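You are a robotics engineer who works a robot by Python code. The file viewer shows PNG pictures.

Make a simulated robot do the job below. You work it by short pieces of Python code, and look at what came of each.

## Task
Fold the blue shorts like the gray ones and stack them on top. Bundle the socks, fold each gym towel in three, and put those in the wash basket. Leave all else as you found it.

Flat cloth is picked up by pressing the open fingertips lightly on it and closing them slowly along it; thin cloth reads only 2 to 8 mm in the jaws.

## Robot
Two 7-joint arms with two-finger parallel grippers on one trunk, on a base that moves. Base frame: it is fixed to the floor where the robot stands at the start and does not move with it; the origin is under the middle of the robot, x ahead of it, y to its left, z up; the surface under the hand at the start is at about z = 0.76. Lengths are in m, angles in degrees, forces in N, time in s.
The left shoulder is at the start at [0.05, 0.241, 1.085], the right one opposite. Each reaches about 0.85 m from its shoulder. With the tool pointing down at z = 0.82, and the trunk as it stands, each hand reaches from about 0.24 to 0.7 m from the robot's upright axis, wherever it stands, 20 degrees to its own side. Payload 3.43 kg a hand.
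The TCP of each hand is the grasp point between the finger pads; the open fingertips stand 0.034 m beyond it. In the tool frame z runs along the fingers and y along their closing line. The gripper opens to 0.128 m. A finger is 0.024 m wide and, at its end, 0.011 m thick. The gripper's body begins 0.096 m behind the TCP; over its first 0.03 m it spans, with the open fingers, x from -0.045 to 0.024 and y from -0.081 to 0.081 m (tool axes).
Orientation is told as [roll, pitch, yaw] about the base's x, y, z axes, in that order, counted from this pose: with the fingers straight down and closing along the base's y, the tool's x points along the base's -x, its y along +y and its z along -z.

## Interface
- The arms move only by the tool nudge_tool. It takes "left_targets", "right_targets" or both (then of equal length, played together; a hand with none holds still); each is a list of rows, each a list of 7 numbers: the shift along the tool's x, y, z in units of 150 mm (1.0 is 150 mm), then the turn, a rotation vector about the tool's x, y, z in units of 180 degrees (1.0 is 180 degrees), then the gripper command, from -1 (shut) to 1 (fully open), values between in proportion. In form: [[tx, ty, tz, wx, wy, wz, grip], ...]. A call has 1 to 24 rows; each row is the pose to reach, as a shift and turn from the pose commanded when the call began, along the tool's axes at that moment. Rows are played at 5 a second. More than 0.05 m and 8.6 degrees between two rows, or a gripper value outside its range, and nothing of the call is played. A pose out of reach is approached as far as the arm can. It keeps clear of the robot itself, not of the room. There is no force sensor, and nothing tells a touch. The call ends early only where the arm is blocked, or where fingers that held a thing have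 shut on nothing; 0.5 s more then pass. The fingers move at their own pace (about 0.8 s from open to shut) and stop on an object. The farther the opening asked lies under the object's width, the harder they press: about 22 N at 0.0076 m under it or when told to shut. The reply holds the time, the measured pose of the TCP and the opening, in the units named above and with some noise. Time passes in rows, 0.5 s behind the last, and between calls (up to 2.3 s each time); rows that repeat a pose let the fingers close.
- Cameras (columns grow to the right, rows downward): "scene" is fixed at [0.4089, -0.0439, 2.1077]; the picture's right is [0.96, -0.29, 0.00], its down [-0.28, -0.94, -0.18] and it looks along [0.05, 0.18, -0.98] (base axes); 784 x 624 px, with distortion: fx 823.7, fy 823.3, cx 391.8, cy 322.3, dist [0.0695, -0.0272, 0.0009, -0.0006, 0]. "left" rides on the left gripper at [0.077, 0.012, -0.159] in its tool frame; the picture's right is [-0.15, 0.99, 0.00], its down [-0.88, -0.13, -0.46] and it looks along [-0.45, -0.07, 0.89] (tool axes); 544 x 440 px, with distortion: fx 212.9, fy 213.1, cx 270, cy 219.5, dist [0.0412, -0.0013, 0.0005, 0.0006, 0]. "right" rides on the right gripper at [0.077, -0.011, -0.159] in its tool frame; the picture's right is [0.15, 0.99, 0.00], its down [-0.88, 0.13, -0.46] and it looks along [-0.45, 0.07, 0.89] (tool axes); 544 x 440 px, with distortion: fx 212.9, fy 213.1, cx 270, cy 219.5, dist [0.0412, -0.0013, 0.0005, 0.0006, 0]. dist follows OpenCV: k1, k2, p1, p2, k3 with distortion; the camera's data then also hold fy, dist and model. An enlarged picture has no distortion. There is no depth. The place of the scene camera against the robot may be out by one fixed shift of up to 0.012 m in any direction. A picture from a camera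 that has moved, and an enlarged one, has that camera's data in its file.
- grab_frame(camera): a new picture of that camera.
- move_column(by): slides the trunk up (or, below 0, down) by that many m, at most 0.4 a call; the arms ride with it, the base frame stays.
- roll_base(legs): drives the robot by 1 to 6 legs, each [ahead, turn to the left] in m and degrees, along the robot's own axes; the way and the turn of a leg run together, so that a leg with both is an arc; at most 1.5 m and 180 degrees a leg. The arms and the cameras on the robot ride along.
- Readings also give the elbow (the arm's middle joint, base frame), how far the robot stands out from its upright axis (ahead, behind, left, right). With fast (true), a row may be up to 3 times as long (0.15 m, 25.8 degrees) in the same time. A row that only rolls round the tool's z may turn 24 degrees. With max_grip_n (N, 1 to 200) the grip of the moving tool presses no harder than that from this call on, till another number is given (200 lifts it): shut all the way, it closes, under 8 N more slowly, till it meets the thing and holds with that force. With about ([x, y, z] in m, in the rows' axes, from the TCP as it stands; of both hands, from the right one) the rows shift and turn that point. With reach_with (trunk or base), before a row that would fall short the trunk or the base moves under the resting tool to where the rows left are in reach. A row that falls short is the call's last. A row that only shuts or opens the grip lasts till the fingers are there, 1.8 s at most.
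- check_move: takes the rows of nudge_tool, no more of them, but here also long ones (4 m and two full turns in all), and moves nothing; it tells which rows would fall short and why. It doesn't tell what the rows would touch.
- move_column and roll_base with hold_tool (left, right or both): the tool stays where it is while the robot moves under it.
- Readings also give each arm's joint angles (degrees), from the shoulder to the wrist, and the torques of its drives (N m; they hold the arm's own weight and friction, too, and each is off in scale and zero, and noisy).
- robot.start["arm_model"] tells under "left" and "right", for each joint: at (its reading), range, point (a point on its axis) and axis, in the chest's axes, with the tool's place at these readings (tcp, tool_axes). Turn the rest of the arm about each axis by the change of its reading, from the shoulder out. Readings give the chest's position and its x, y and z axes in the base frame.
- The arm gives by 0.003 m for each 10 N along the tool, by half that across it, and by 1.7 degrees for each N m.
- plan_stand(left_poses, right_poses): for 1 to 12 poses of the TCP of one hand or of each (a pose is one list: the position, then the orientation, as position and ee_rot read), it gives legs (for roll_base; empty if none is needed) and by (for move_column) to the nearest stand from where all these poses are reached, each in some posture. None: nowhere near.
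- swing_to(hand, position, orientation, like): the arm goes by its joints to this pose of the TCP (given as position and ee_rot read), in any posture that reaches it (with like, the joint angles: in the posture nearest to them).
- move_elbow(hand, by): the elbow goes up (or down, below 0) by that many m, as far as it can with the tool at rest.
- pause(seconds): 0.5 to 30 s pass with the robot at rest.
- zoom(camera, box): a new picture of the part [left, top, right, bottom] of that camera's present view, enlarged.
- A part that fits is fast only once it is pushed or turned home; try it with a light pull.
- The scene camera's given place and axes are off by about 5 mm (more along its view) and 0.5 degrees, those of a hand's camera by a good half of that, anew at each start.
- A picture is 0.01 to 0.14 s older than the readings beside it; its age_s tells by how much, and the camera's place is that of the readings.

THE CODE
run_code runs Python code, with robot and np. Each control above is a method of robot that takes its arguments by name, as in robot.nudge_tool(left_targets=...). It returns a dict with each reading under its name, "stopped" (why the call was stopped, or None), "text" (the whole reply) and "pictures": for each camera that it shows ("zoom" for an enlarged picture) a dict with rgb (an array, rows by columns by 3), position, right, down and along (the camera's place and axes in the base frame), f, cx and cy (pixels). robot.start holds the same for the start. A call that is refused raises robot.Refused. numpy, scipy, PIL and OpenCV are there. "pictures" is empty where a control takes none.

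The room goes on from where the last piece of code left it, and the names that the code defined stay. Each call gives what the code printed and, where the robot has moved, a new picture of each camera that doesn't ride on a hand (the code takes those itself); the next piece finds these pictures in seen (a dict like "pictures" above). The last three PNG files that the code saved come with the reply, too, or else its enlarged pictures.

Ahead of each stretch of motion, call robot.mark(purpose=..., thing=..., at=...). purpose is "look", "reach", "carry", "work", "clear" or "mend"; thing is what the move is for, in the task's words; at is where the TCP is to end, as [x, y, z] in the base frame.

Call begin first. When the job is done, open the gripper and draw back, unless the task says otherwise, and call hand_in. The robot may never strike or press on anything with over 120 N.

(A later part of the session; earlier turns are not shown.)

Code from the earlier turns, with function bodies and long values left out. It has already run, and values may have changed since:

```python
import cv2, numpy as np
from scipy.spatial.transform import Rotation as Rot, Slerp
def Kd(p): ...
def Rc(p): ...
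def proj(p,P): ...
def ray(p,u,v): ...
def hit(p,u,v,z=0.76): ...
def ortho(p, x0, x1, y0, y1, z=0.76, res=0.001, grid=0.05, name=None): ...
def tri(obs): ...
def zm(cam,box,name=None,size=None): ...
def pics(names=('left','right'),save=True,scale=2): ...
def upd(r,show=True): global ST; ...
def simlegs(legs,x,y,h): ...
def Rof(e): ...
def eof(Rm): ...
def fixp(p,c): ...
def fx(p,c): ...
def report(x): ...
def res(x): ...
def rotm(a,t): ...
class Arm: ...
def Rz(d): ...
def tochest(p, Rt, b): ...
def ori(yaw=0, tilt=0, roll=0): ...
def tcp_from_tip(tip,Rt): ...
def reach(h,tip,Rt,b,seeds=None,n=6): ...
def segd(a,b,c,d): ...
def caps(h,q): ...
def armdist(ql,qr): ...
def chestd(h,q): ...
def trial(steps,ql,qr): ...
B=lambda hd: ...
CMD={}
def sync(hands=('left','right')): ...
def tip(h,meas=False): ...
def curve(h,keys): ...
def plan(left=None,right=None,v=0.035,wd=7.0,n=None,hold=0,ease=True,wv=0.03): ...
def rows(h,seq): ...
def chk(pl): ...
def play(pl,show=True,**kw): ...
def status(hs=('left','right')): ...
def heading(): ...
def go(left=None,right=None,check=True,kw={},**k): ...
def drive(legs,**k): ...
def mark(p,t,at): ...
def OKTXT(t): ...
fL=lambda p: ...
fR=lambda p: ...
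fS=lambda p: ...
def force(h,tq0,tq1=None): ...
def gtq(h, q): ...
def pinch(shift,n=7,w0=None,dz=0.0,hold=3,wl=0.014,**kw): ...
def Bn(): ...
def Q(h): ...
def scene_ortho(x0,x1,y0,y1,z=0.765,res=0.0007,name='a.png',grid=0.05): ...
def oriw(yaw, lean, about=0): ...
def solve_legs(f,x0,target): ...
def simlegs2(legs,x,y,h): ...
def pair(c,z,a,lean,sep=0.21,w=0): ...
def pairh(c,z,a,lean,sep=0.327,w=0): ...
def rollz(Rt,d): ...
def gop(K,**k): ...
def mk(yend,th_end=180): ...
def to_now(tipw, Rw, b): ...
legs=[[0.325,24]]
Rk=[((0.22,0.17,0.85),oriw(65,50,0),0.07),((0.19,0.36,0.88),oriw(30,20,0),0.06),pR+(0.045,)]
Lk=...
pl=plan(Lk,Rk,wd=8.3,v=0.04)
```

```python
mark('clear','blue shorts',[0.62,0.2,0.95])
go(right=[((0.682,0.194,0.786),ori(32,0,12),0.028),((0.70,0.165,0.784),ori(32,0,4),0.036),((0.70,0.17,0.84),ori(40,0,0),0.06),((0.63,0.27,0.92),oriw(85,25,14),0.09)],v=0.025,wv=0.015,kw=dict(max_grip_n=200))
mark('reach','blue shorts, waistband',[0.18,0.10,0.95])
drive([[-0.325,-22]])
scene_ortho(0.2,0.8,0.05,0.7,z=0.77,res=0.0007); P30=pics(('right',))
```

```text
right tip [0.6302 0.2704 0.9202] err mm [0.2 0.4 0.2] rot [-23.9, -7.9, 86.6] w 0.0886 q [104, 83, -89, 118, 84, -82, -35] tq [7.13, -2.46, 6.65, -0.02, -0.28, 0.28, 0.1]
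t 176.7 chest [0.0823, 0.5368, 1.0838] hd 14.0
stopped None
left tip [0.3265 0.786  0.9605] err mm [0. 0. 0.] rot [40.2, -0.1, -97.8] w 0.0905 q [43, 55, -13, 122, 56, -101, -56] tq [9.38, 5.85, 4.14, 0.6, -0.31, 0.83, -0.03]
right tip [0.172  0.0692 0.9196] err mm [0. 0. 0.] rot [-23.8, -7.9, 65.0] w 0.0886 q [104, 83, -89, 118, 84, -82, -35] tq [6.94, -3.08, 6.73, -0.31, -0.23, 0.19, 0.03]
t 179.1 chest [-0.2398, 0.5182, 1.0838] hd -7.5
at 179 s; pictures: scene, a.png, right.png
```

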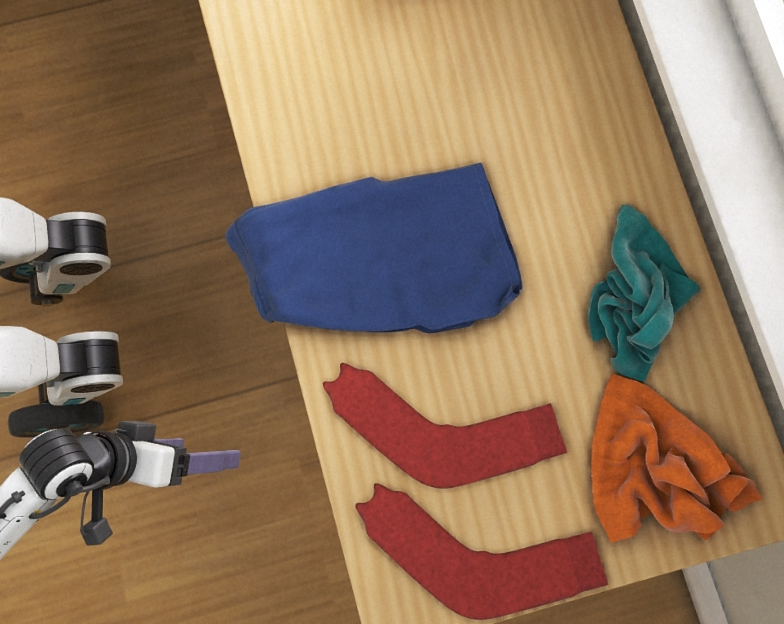

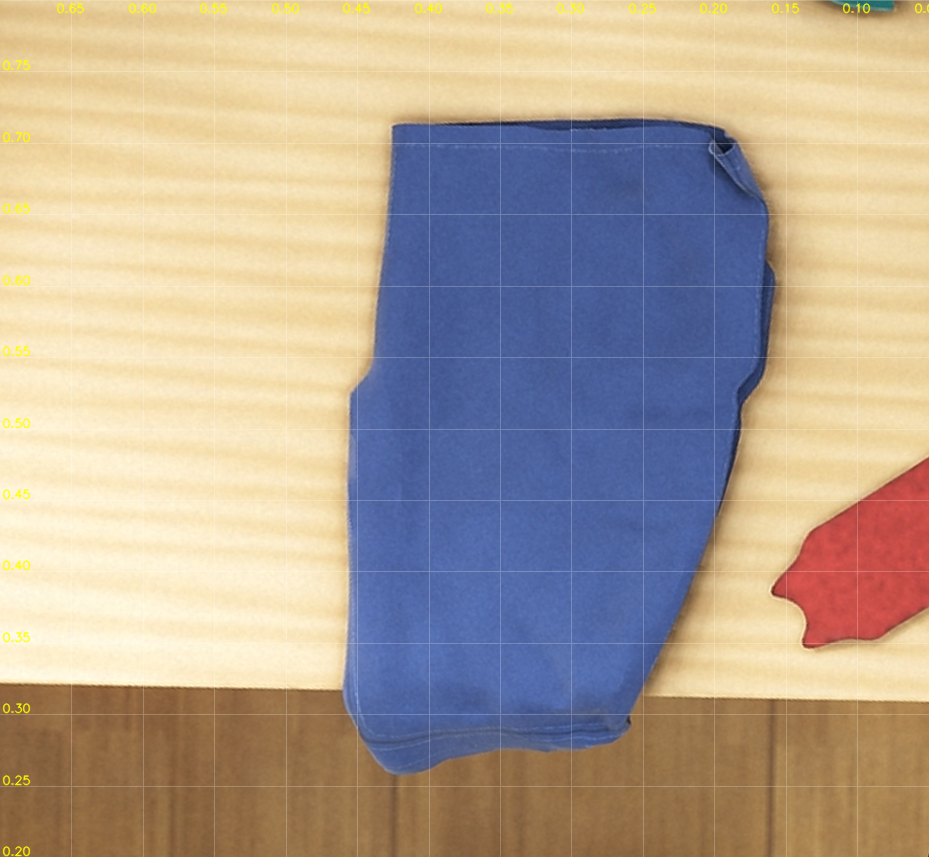

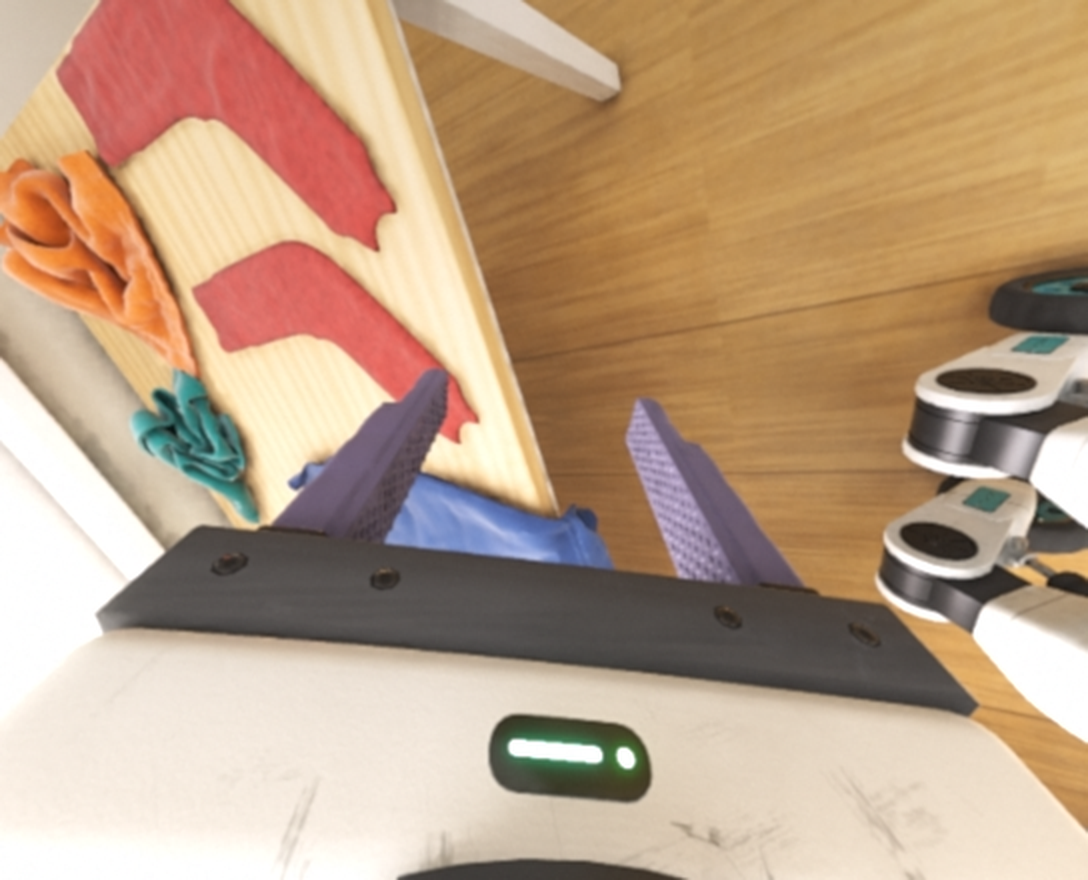

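```python
OL=lambda ln:oriw(-102,ln,-12); OR=lambda ln:oriw(102,ln,12)
Lk=[((0.27,0.60,0.88),OL(60),0.10),((0.235,0.47,0.78),OL(78),0.10),((0.235,0.445,0.745),OL(84),0.10)]
Rk=[((0.19,0.18,0.85),oriw(85,50,0),0.10),((0.22,0.265,0.77),OR(76),0.10),((0.235,0.283,0.74),OR(84),0.10)]
trial([(Bn(),l[:2],r[:2]) for l,r in zip(Lk+[((0.315,0.428,0.745),OL(84))],Rk+[((0.315,0.30,0.745),OR(84))])],Q('left'),Q('right'))
pl=plan(Lk,Rk,wd=8,v=0.035)
if OKTXT(chk(pl)['text']):
    mark('reach','blue shorts, waistband',[0.20,0.452,0.749]); play(pl); P31=pics()
```

```text
hd -7.5 L [0.27 0.6  0.88] [ 26  33 -43 141   0 -93 -40] 0.006 R [0.19 0.18 0.85] [  91   85 -106  141   33  -53  -16] 0.007 (np.float64(0.36), 'bar', 'bar') (np.float64(0.074), 'fore') (np.float64(0.153), 'fore') span 0.429
hd -7.5 L [0.24 0.47 0.78] [ 18  20 -75 115 -52 -77 -13] 0.0 R [0.22 0.26 0.77] [  60   66 -116  125  -52  -55   29] 0.0 (np.float64(0.151), 'fing', 'fing') (np.float64(-0.001), 'fore') (np.float64(0.107), 'fore') span 0.206
hd -7.5 L [0.24 0.44 0.74] [ 18  15 -80 101 -63 -75  -1] 0.0 R [0.24 0.28 0.74] [  53   55 -116  112  -64  -63   39] 0.0 (np.float64(0.108), 'fing', 'fing') (np.float64(-0.007), 'fore') (np.float64(0.1), 'fore') span 0.162
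hd -7.5 L [0.32 0.43 0.74] [ 26  11 -75  90 -57 -67   1] 0.0 R [0.32 0.3  0.74] [  58   47 -112  102  -56  -56   39] 0.0 (np.float64(0.074), 'fing', 'fing') (np.float64(0.044), 'fore') (np.float64(0.153), 'fore') span 0.128
14 rows: every row is in reach
left tip [0.2349 0.4459 0.745 ] err mm [-0.1  0.9  0. ] rot [83.8, 0.0, -102.1] w 0.0984 q [17, 15, -78, 101, -64, -73, -2] tq [6.13, -2.47, 1.81, 5.9, -1.06, 0.15, -0.03]
right tip [0.2353 0.2827 0.7398] err mm [ 0.3 -0.3 -0.2] rot [-83.9, 0.1, 102.0] w 0.0996 q [50, 56, -112, 112, -65, -61, 38] tq [8.29, 3.14, 5.08, 3.49, -0.66, -0.81, 0.0]
t 183.0 chest [-0.2402, 0.5183, 1.084] hd -7.5
at 183 s; pictures: scene, left.png, right.png
```

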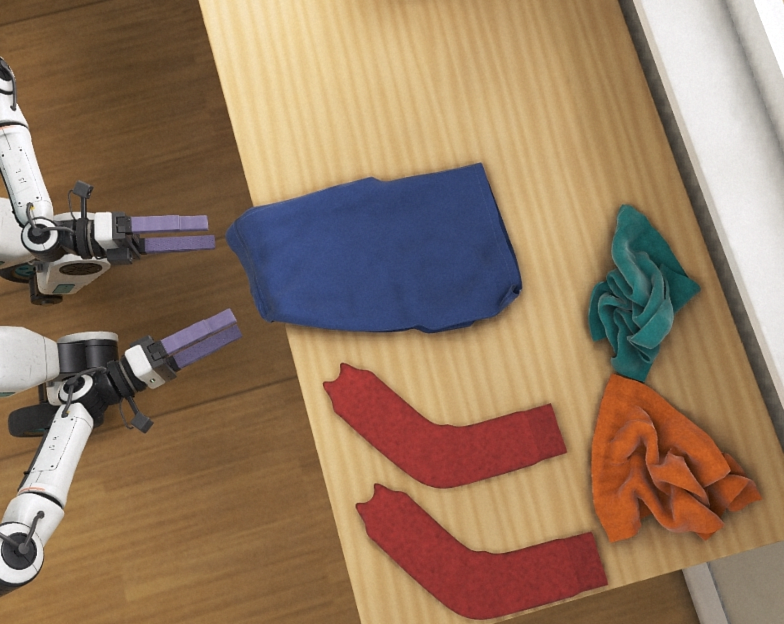

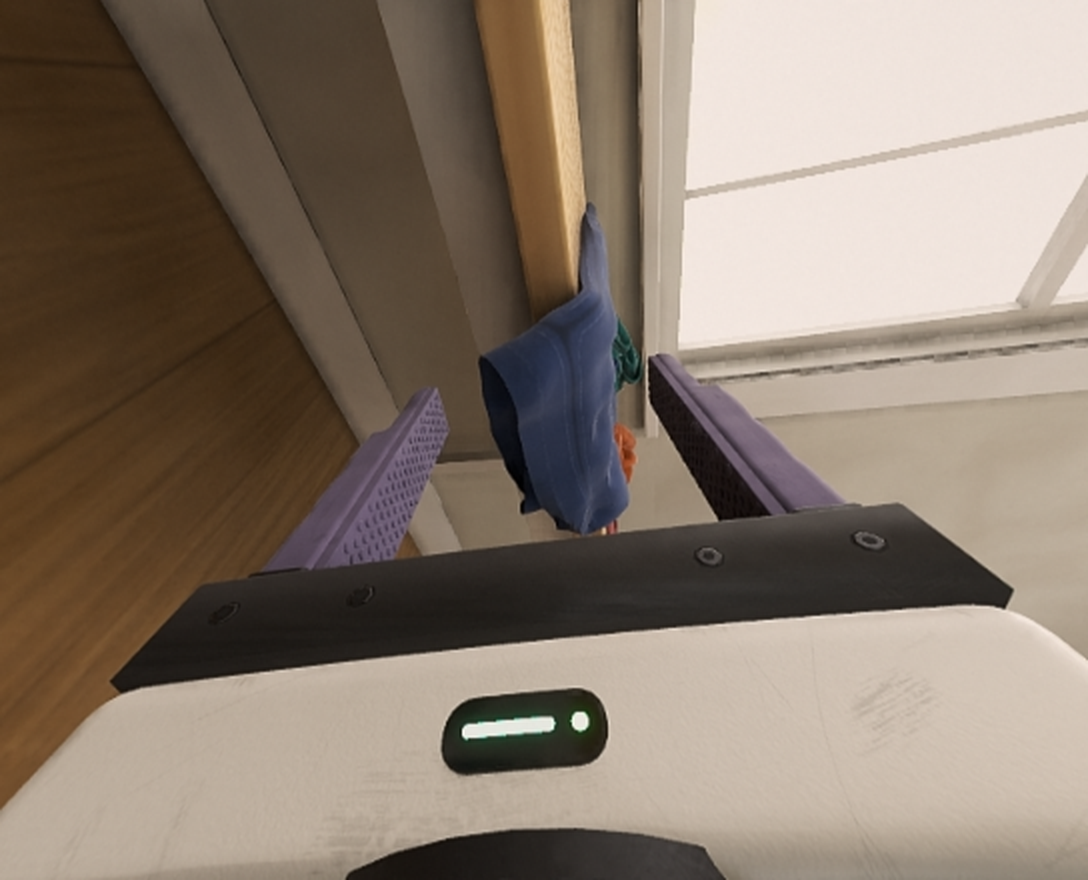

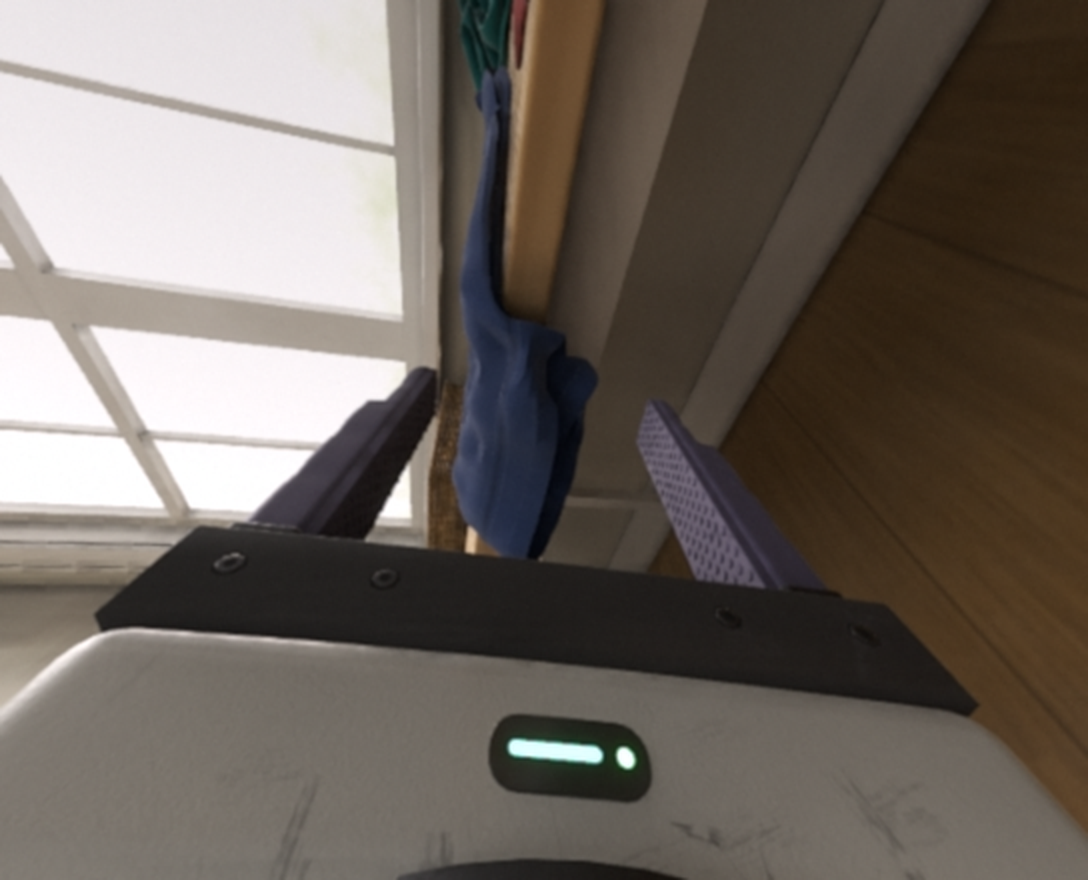

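```python
ZL=fL(zm('left',(215,125,345,285),'a.png',2)); ZR=fR(zm('right',(200,125,330,295),'b.png',2)); ZS=fS(zm('scene',(205,195,315,335),'c.png',1.3))
def onx(p,u,v,xs):
    r=ray(p,u,v); return [np.round(p['position']+r*(x-p['position'][0])/r[0],3).tolist() for x in xs]
Lp,Rp=fL(P31['left']),fR(P31['right'])
for nm,p,uv in [('L SW edge',Lp,(240,179)),('L top',Lp,(304,160)),('L table top',Lp,(290,100)),('L table bottom',Lp,(258,100)),('L apron bottom',Lp,(214,100)),('R WCU',Rp,(298,186)),('R WCL',Rp,(283,169)),('R top',Rp,(232,170))]:
    print(nm,onx(p,*uv,(0.26,0.28,0.30,0.32,0.35)))
```

```text
L SW edge [[0.26, 0.455, 0.712], [0.28, 0.445, 0.705], [0.3, 0.434, 0.699], [0.32, 0.423, 0.692], [0.35, 0.407, 0.682]]
L top [[0.26, 0.467, 0.779], [0.28, 0.458, 0.779], [0.3, 0.448, 0.779], [0.32, 0.439, 0.78], [0.35, 0.425, 0.78]]
L table top [[0.26, 0.52, 0.771], [0.28, 0.515, 0.771], [0.3, 0.511, 0.77], [0.32, 0.507, 0.769], [0.35, 0.501, 0.769]]
L table bottom [[0.26, 0.524, 0.745], [0.28, 0.52, 0.742], [0.3, 0.516, 0.739], [0.32, 0.513, 0.736], [0.35, 0.507, 0.731]]
L apron bottom [[0.26, 0.529, 0.71], [0.28, 0.526, 0.703], [0.3, 0.523, 0.696], [0.32, 0.52, 0.689], [0.35, 0.515, 0.679]]
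R WCU [[0.26, 0.275, 0.71], [0.28, 0.286, 0.704], [0.3, 0.297, 0.698], [0.32, 0.308, 0.691], [0.35, 0.325, 0.681]]
R WCL [[0.26, 0.258, 0.73], [0.28, 0.267, 0.726], [0.3, 0.277, 0.721], [0.32, 0.286, 0.717], [0.35, 0.3, 0.71]]
R top [[0.26, 0.266, 0.78], [0.28, 0.276, 0.78], [0.3, 0.286, 0.781], [0.32, 0.296, 0.782], [0.35, 0.311, 0.783]]
at 183 s; pictures: a.png, b.png, c.png
```

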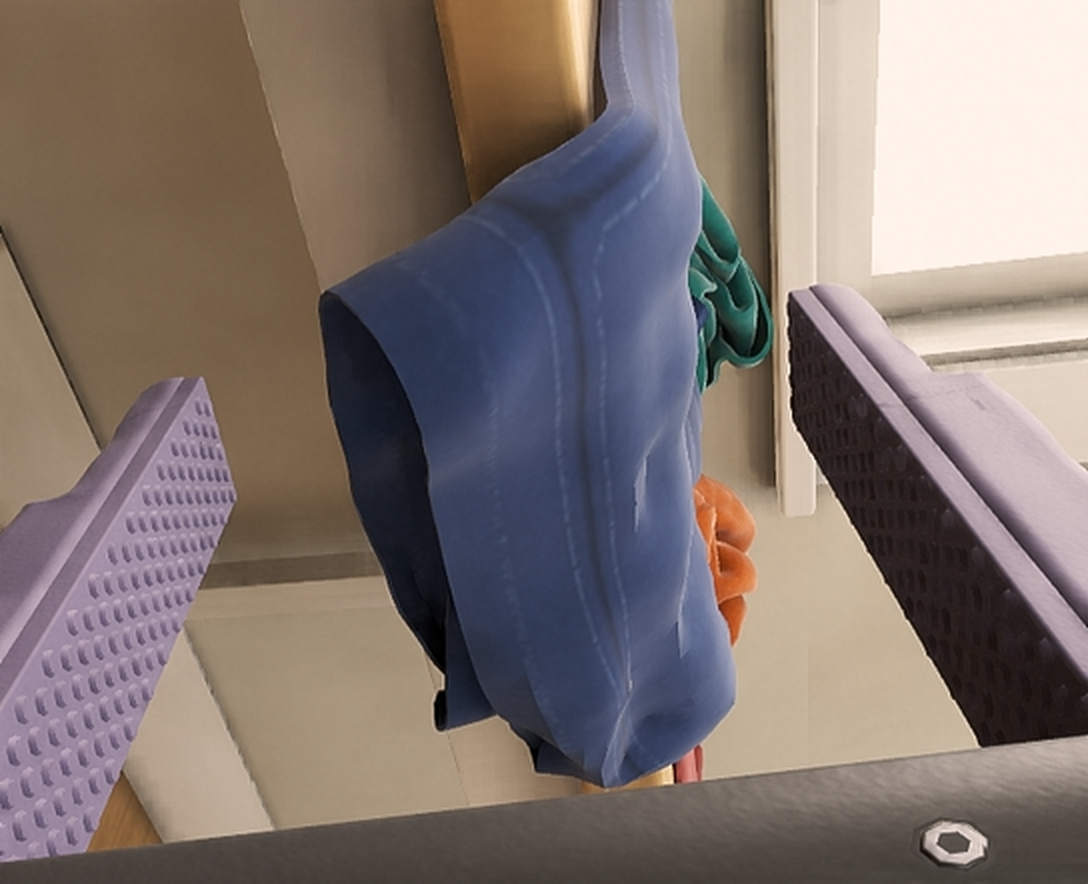

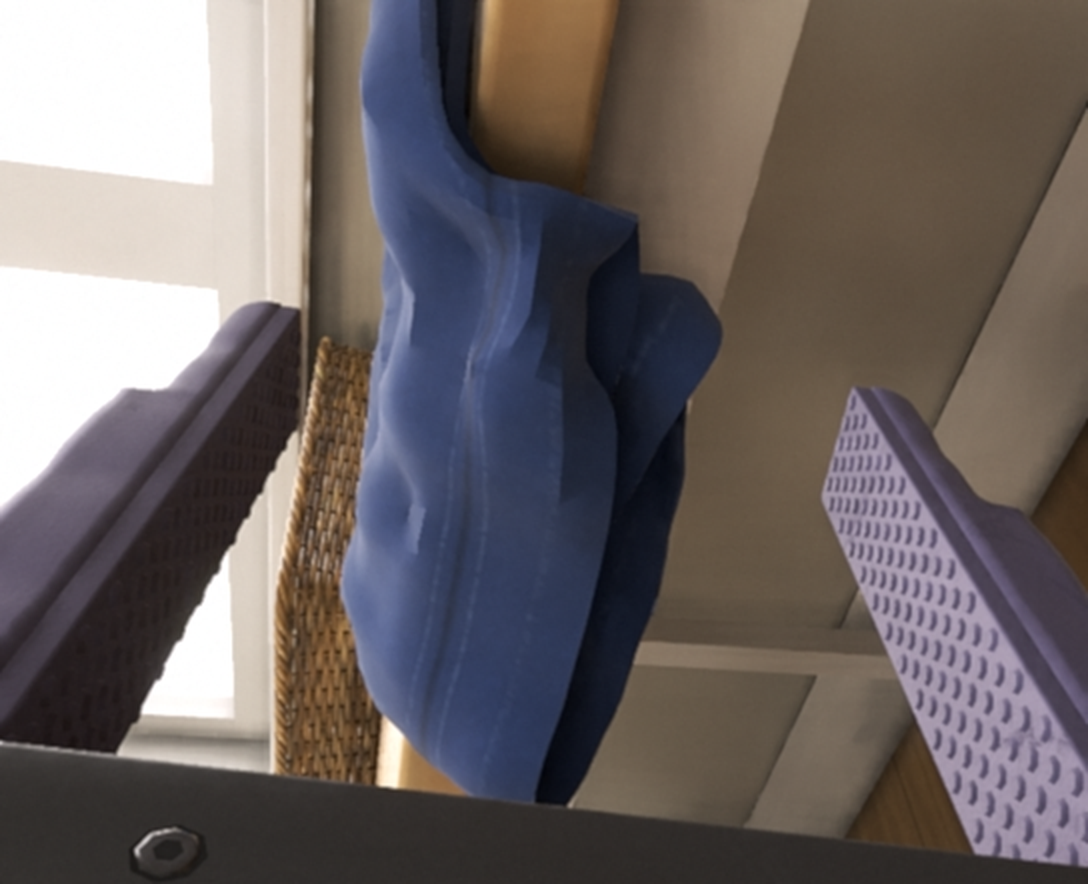

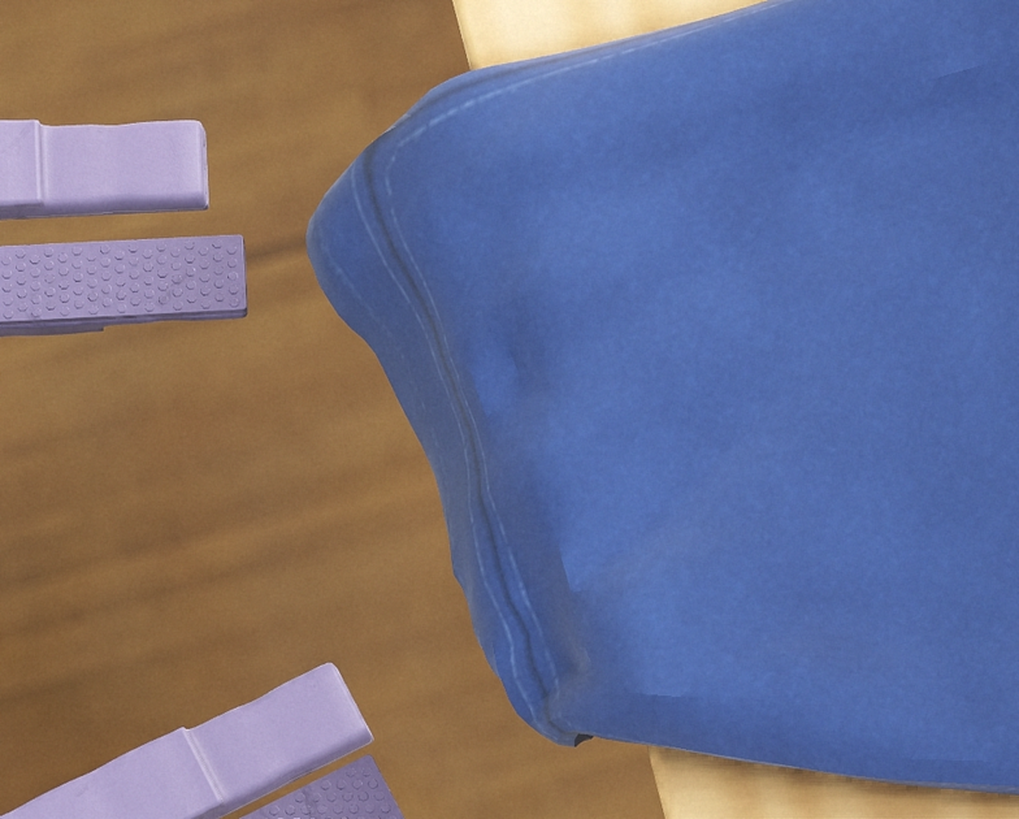

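```python
def sc(x,z,w): return ((x,0.422-(x-0.29)*0.21,z),OL(84),w),((x-0.003,0.307+(x-0.29)*0.21,z-0.001),OR(84),w)
mark('reach','blue shorts, waistband',[0.294,0.42,0.745])
gop([sc(0.26,0.741,0.11),sc(0.327,0.741,0.11)],v=0.02)
mark('work','blue shorts, waistband',[0.257,0.43,0.772])
gop([sc(0.324,0.749,0.094),sc(0.310,0.755,0.074),sc(0.299,0.760,0.05),sc(0.293,0.765,0.026),sc(0.292,0.768,0.016)],v=0.005,wv=0.007,ease=False)
zm('left',(215,125,345,285),'a.png',2); zm('right',(200,125,330,295),'b.png',2); zm('scene',(205,195,315,335),'c.png',1.3);
```

```text
left tip [0.3273 0.4145 0.7412] err mm [0.3 0.2 0.2] rot [83.8, 0.0, -102.0] w 0.1096 q [26, 8, -72, 85, -58, -64, 1] tq [8.77, -4.05, 2.42, 5.94, -0.98, 0.03, -0.1]
right tip [0.3247 0.3139 0.7398] err mm [ 0.7 -0.8 -0.2] rot [-83.9, 0.1, 102.0] w 0.1096 q [54, 44, -107, 99, -56, -55, 37] tq [10.72, 3.07, 5.83, 3.84, -0.61, -0.87, -0.01]
t 185.0 chest [-0.2402, 0.5183, 1.0847] hd -7.5
left tip [0.2921 0.4219 0.7682] err mm [0.1 0.4 0.2] rot [83.9, -0.2, -102.2] w 0.0151 q [23, 11, -73, 96, -57, -69, -5] tq [8.76, -2.87, 2.61, 5.62, -1.13, 0.07, 0.0]
right tip [0.2898 0.307  0.7664] err mm [ 0.8 -0.4 -0.6] rot [-83.7, 0.1, 102.0] w 0.0154 q [56, 51, -108, 110, -54, -57, 32] tq [9.88, 3.43, 5.5, 3.86, -0.78, -0.78, 0.11]
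t 188.3 chest [-0.2402, 0.5183, 1.0833] hd -7.5
at 188 s; pictures: scene, a.png, b.png, c.png
```

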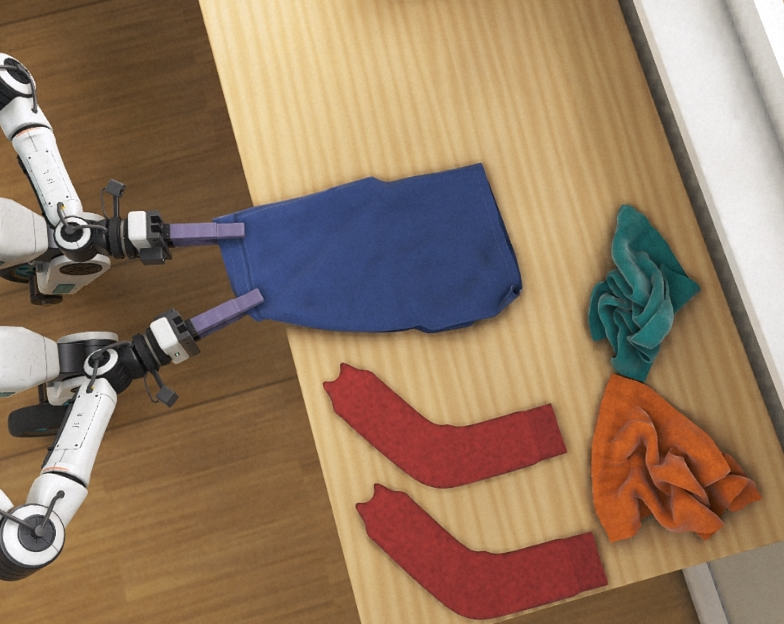

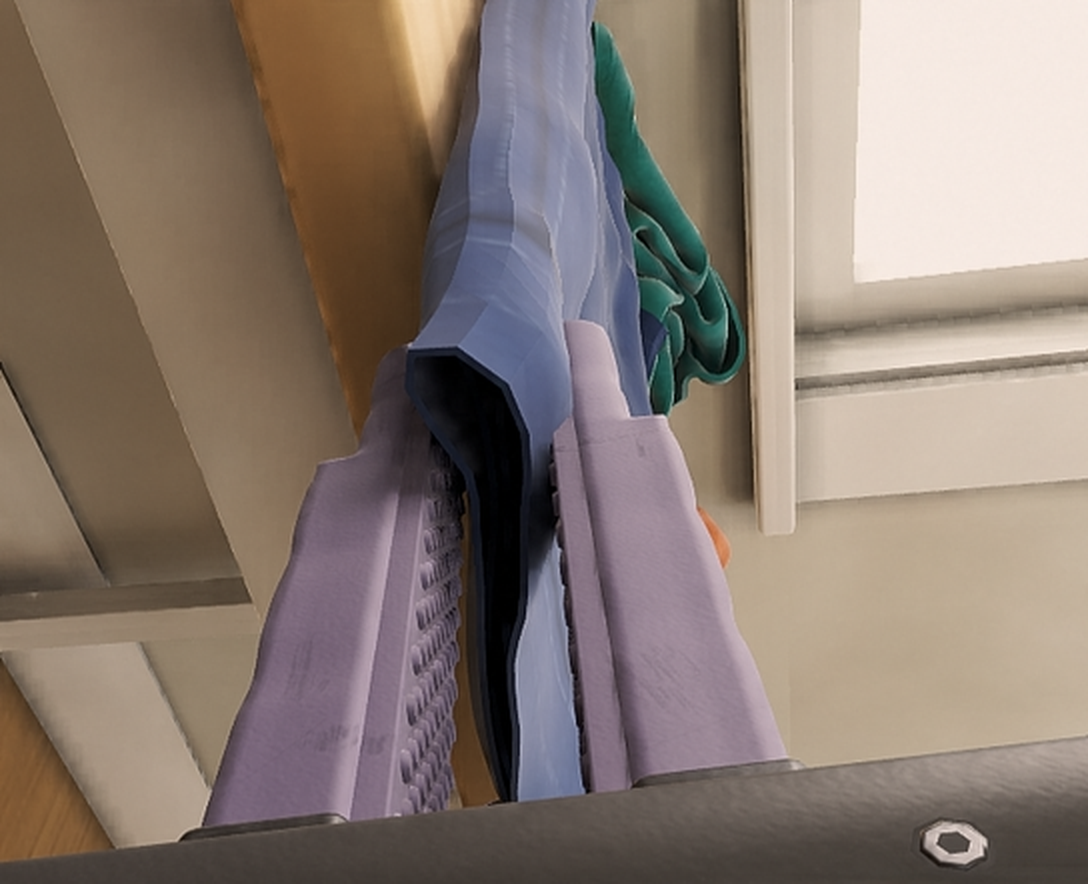

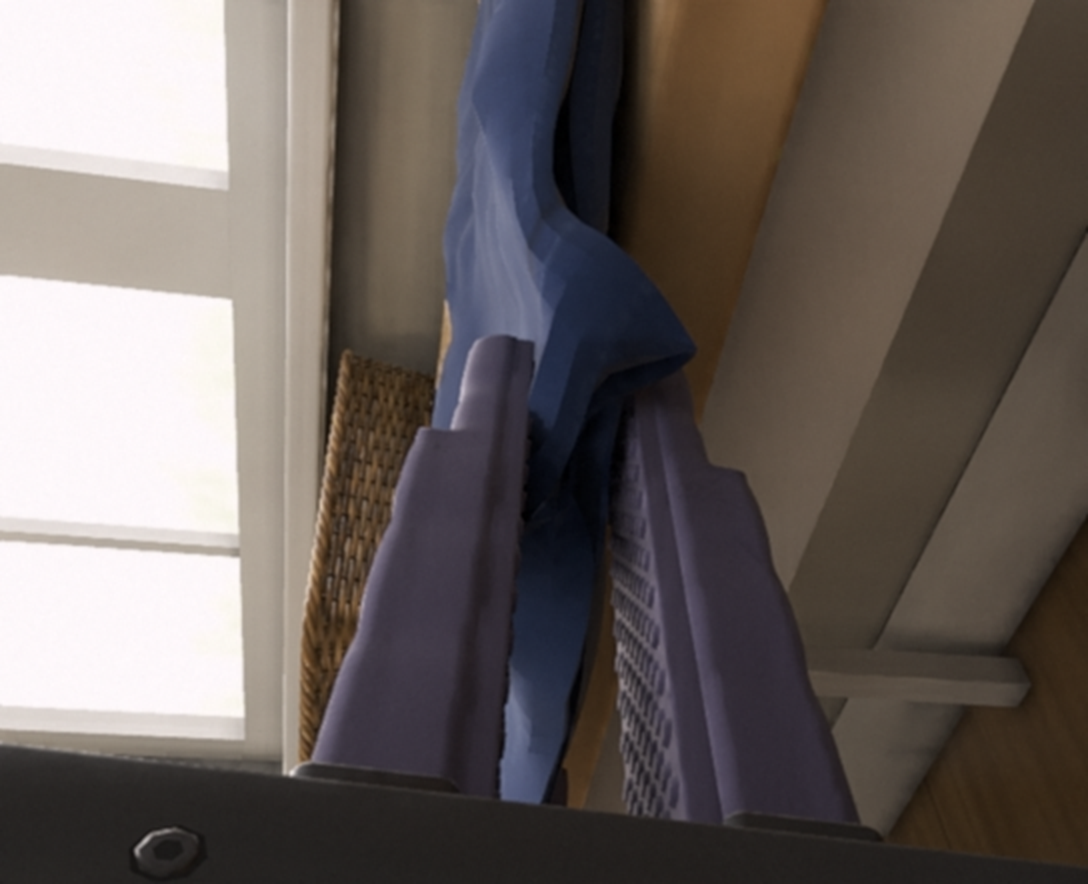

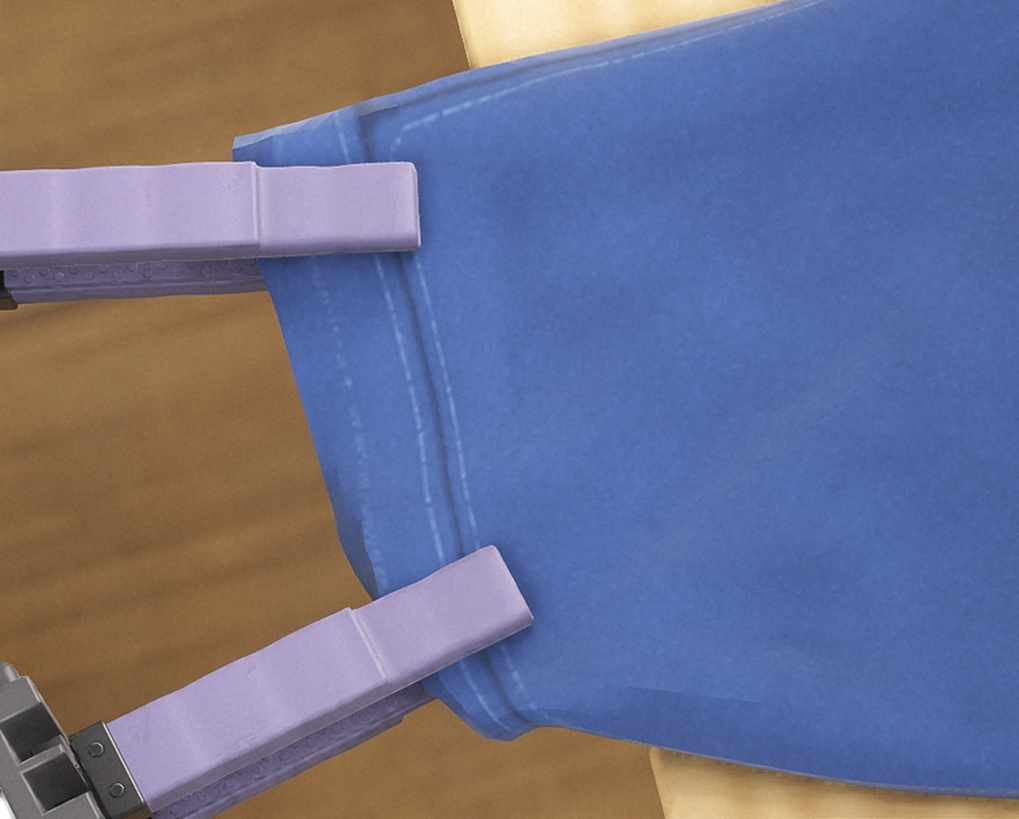

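```python
gop([sc(0.292,0.768,0.0)],n=1,hold=2,kw=dict(max_grip_n=22))
mid0=(tip('left')+tip('right'))/2; G0={h:(tip(h)-mid0,CMD[h][1].copy()) for h in ('left','right')}
def rig(c,a=0,lean=84,tl=0,w=0):
    T=Rz(a)@Rot.from_euler('x',tl,degrees=True).as_matrix()@Rot.from_euler('y',84-lean,degrees=True).as_matrix()
    return tuple((np.array(c)+T@G0[h][0],T@G0[h][1],w) for h in ('left','right'))
def tr2(b,K,ql=None,qr=None): return trial([(b,k[0][:2],k[1][:2]) for k in K],Q('left') if ql is None else ql,Q('right') if qr is None else qr)
KL=[rig((0.34,0.365,0.88),0,72),rig((0.41,0.365,1.06),0,58),rig((0.43,0.38,1.27),-3,48,5)]
ql,qr=tr2(Bn(),KL)
for b in [(0.12,0.86,14,1.215),(0.10,0.85,18,1.215)]:
    tr2(b,[rig((0.58,1.075,1.26),0,35,7),rig((0.47,1.075,1.13),0,20,5),rig((0.365,1.075,1.02),0,0,0),rig((0.47,1.075,0.95),0,-12),rig((0.572,1.075,0.83),0,-20)],ql,qr)
```

```text
left tip [0.2919 0.4218 0.768 ] err mm [-0.1  0.2 -0. ] rot [83.9, -0.2, -102.3] w 0.0056 q [23, 11, -73, 96, -57, -69, -5] tq [8.37, -3.38, 2.66, 5.55, -1.11, 0.06, -0.02]
right tip [0.2893 0.3073 0.7663] err mm [ 0.3 -0.1 -0.7] rot [-83.8, 0.1, 102.0] w 0.0078 q [56, 51, -108, 110, -54, -57, 32] tq [9.28, 3.04, 5.83, 3.11, -0.6, -0.8, 0.03]
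t 194.0 chest [-0.2403, 0.5183, 1.0833] hd -7.5
hd -7.5 L [0.34 0.42 0.88] [ 37   8 -61 108 -24 -80 -29] 0.0 R [0.34 0.31 0.88] [  85   54 -109  122   -7  -48   11] 0.0 (np.float64(0.06), 'fing', 'fing') (np.float64(0.088), 'fore') (np.float64(0.179), 'fore') span 0.114
hd -7.5 L [0.41 0.42 1.06] [ 68  -5 -38  91   6 -98 -48] 0.0 R [0.41 0.31 1.06] [106  44 -90 100  65 -52 -38] 0.0 (np.float64(0.06), 'fing', 'fing') (np.float64(0.159), 'fore') (np.float64(0.232), 'fore') span 0.114
hd -7.5 L [0.43 0.44 1.27] [121 -16 -23  21  22 -92 -68] 0.0 R [0.43 0.32 1.27] [123  19 -76  49  90 -79 -63] 0.0 (np.float64(0.06), 'fing', 'fing') (np.float64(0.11), 'fore') (np.float64(0.179), 'fore') span 0.114
hd 14 L [0.58 1.13 1.27] [  97   34  -43  100   81 -112  -52] 0.0 R [0.58 1.02 1.25] [126  13 -82  96  89 -88   7] 0.0 (np.float64(0.06), 'fing', 'fing') (np.float64(0.193), 'fore') (np.float64(0.12), 'fore') span 0.114
hd 14 L [0.47 1.13 1.13] [  82   48  -42  123   95 -112  -36] 0.0 R [0.47 1.02 1.13] [118  11 -84 113  94 -84  26] 0.0 (np.float64(0.06), 'fing', 'fing') (np.float64(0.139), 'bar') (np.float64(0.086), 'fore') span 0.114
hd 14 L [0.37 1.13 1.02] [  65   61  -46  134  104 -104  -34] 0.0 R [0.36 1.02 1.02] [106   5 -88 116  99 -76  34] 0.0 (np.float64(0.06), 'fing', 'fing') (np.float64(0.1), 'bar') (np.float64(0.037), 'bar') span 0.114
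hd 14 L [0.47 1.13 0.95] [  66   41  -59  100   92 -108  -47] 0.0 R [0.47 1.02 0.95] [ 91  13 -92  95 102 -75   4] 0.0 (np.float64(0.06), 'fing', 'fing') (np.float64(0.213), 'bar') (np.float64(0.17), 'bar') span 0.114
hd 14 L [0.57 1.13 0.83] [  68   16  -70   47   82 -102  -74] 0.0 R [0.57 1.02 0.83] [ 76   5 -93  55 105 -77 -29] 0.0 (np.float64(0.06), 'fing', 'fing') (np.float64(0.197), 'fore') (np.float64(0.182), 'fore') span 0.114
hd 18 L [0.58 1.13 1.27] [  95   26  -41   91   74 -112  -59] 0.0 R [0.58 1.02 1.25] [125  16 -83  95  88 -90   6] 0.0 (np.float64(0.06), 'fing', 'fing') (np.float64(0.213), 'fore') (np.float64(0.132), 'fore') span 0.114
hd 18 L [0.47 1.13 1.13] [  81   41  -44  115   89 -112  -43] 0.0 R [0.47 1.02 1.13] [116  14 -84 112  93 -85  25] 0.0 (np.float64(0.06), 'fing', 'fing') (np.float64(0.17), 'bar') (np.float64(0.109), 'fore') span 0.114
hd 18 L [0.37 1.13 1.02] [  65   52  -46  126   99 -108  -38] 0.0 R [0.36 1.02 1.02] [104   9 -88 115  98 -78  33] 0.0 (np.float64(0.06), 'fing', 'fing') (np.float64(0.127), 'bar') (np.float64(0.064), 'bar') span 0.114
hd 18 L [0.47 1.13 0.95] [  68   33  -59   89   88 -111  -54] 0.0 R [0.47 1.02 0.95] [ 90  17 -91  94 101 -76   4] 0.0 (np.float64(0.06), 'fing', 'fing') (np.float64(0.234), 'fore') (np.float64(0.195), 'bar') span 0.114
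hd 18 L [0.57 1.13 0.83] [  74   -2  -70   14   78 -100  -91] 0.002 R [0.57 1.02 0.83] [ 76   8 -91  53 104 -78 -30] 0.0 (np.float64(0.06), 'fing', 'fing') (np.float64(0.169), 'fore') (np.float64(0.187), 'fore') span 0.114
at 194 s; pictures: scene
```

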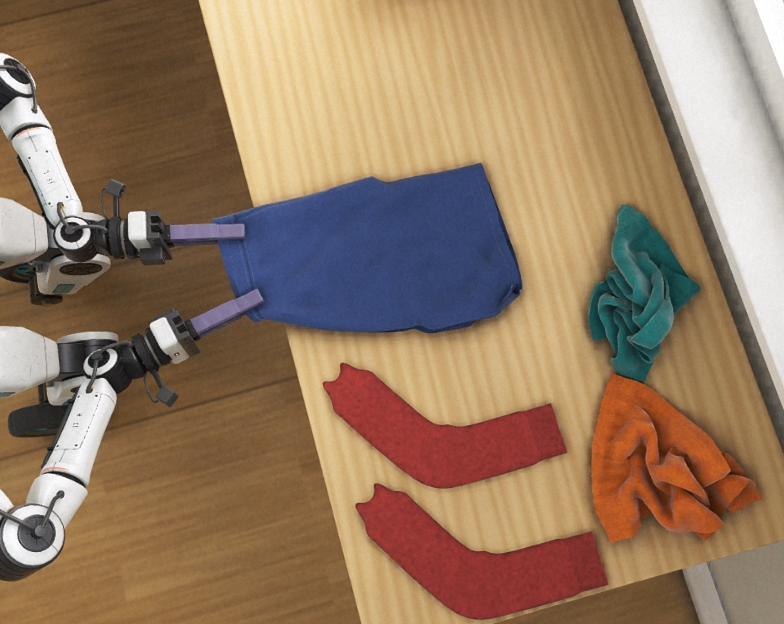

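```python
KL=[rig((0.335,0.365,0.87),0,74),rig((0.39,0.375,1.02),-2,60,3),rig((0.40,0.40,1.15),-5,48,9)]
mark('carry','blue shorts',[0.38,0.40,1.30])
gop(KL,v=0.035)
r=upd(robot.move_column(by=0.13),False); sync(); status()
P32=pics()
```

```text
left tip [0.4066 0.4564 1.1586] err mm [0.1 0.3 0.1] rot [47.1, 1.8, -104.8] w 0.0056 q [89, -8, -28, 72, 17, -110, -63] tq [15.74, 0.1, 1.87, 3.3, -0.6, 1.11, 0.0]
right tip [0.3944 0.3443 1.1412] err mm [ 0.8  0.4 -0.3] rot [-50.1, -15.9, 95.3] w 0.0076 q [124, 35, -98, 87, 92, -57, -38] tq [13.93, -0.27, 7.07, -1.93, -0.57, 0.93, 0.07]
t 197.2 chest [-0.24, 0.5183, 1.0846] hd -7.5
left tip [0.4067 0.4564 1.2872] err mm [0. 0. 0.] rot [47.2, 1.8, -104.7] w 0.0056 q [89, -8, -28, 72, 17, -110, -63] tq [16.72, -0.03, 2.66, 3.23, -0.42, 1.06, -0.08]
right tip [0.3944 0.3438 1.2699] err mm [0. 0. 0.] rot [-50.2, -15.9, 95.3] w 0.0076 q [124, 35, -98, 87, 92, -57, -38] tq [14.16, -0.18, 7.36, -2.56, -0.45, 0.79, 0.01]
t 199.5 chest [-0.2398, 0.5182, 1.213] hd -7.5
at 200 s; pictures: scene, left.png, right.png
```

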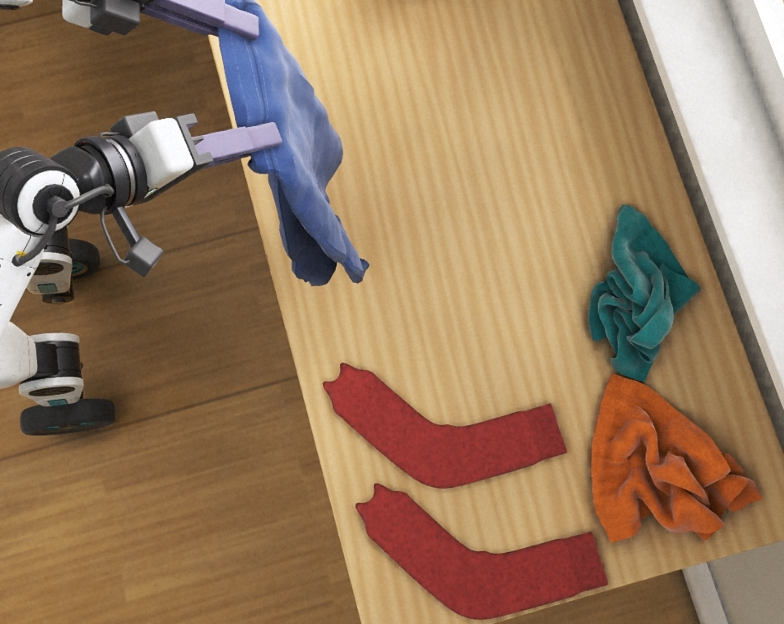

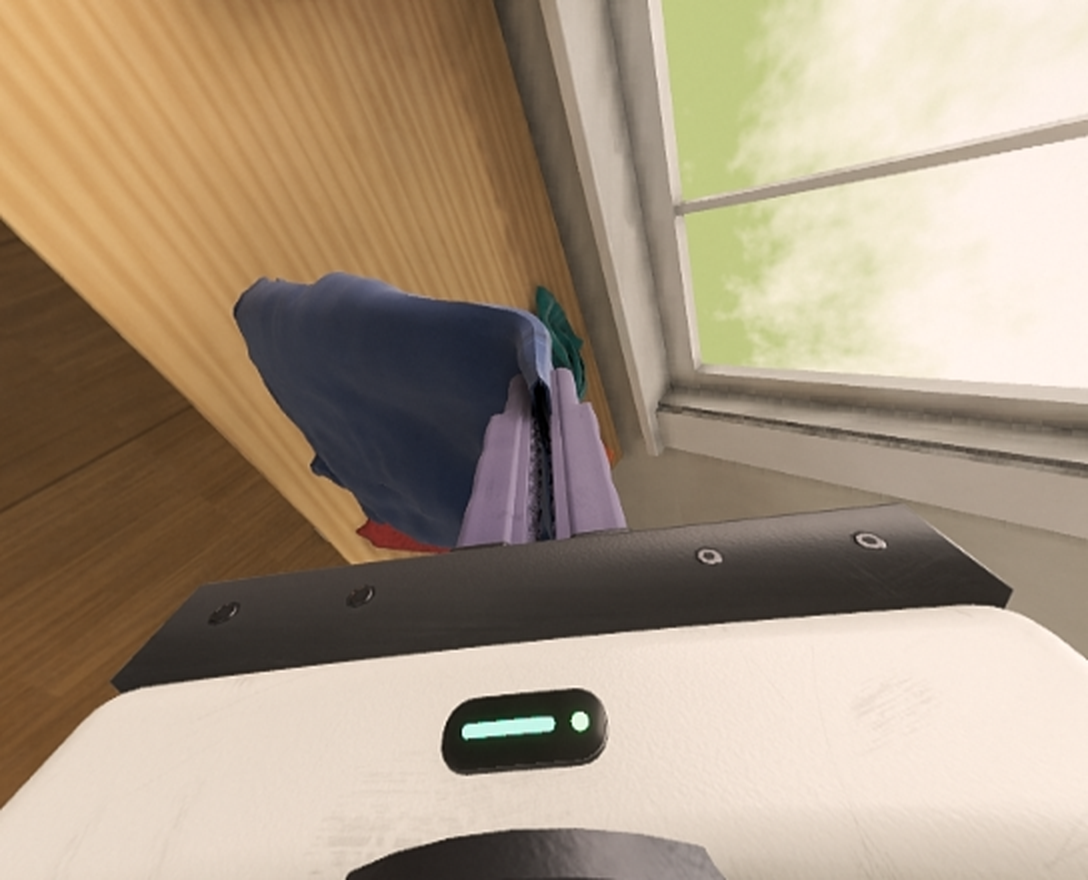

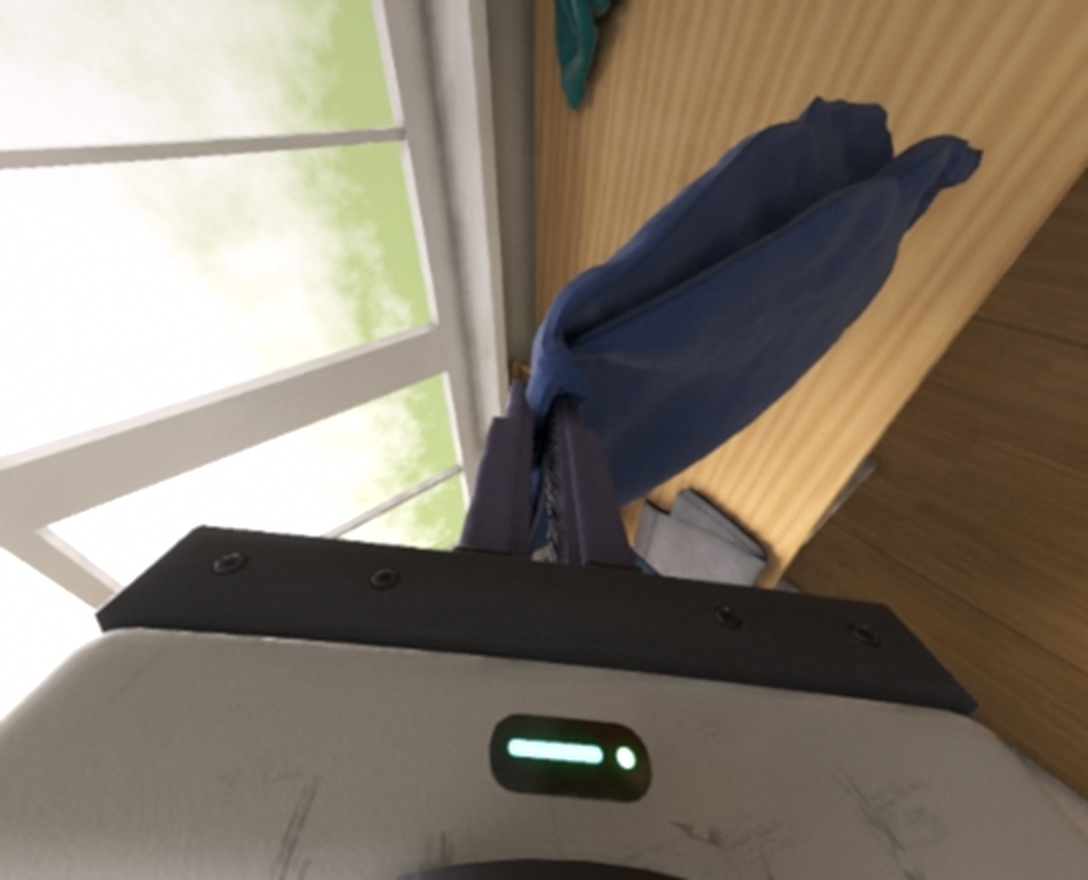

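```python
b=Bn(); c=Rz(b[2])@[0.51,-0.04,0]+[b[0],b[1],1.295]
K=[rig(c,b[2]-8,42,9)]
tr2(b,K); pl=plan([k[0] for k in K],[k[1] for k in K],v=0.03); ok=OKTXT(chk(pl)['text'])
legs=solve_legs(lambda x:[[0.10,x[0]],[x[1],0],[0.08,x[2]]],[56,.33,-35],np.array([0.12,0.855,14]));print(legs)
if ok:
    mark('carry','blue shorts',[0.60,0.94,1.32]); play(pl); drive(legs); P33=pics()
```

```text
hd -7.5 L [0.28 0.47 1.3 ] [ 106   12  -51   92   68 -112  -38] 0.0 R [0.24 0.36 1.29] [140  41 -97 111  97 -73 -10] 0.0 (np.float64(0.06), 'fing', 'fing') (np.float64(0.16), 'fore') (np.float64(0.115), 'fore') span 0.114
7 rows: every row is in reach
[[0.1, 59.06], [0.3299, 0.0], [0.08, -37.56]]
left tip [0.2769 0.4666 1.3048] err mm [-0.2  0.6  1.5] rot [41.0, 1.1, -114.4] w 0.0056 q [103, 10, -47, 91, 64, -115, -40] tq [13.41, 0.25, 4.3, -0.88, -0.7, 0.66, -0.09]
right tip [0.2435 0.3587 1.2878] err mm [-0.7  0.8  1.1] rot [-44.2, -17.0, 83.6] w 0.0076 q [139, 41, -96, 111, 96, -74, -10] tq [10.57, -1.63, 6.17, -3.54, -0.74, 0.44, 0.03]
t 205.0 chest [-0.24, 0.5182, 1.213] hd -7.5
stopped None
left tip [0.6191 0.9903 1.3047] err mm [0. 0. 0.] rot [41.0, 0.8, -93.7] w 0.0056 q [103, 10, -47, 91, 64, -115, -40] tq [13.68, 0.73, 4.11, -1.15, -0.64, 0.65, -0.11]
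right tip [0.626  0.8777 1.2879] err mm [0. 0. 0.] rot [-44.1, -16.9, 104.6] w 0.0076 q [139, 41, -96, 110, 96, -74, -10] tq [10.3, -0.96, 6.06, -4.62, -0.79, 0.45, 0.13]
t 212.0 chest [0.1177, 0.8532, 1.213] hd 13.5
at 213 s; pictures: scene, left.png, right.png
```

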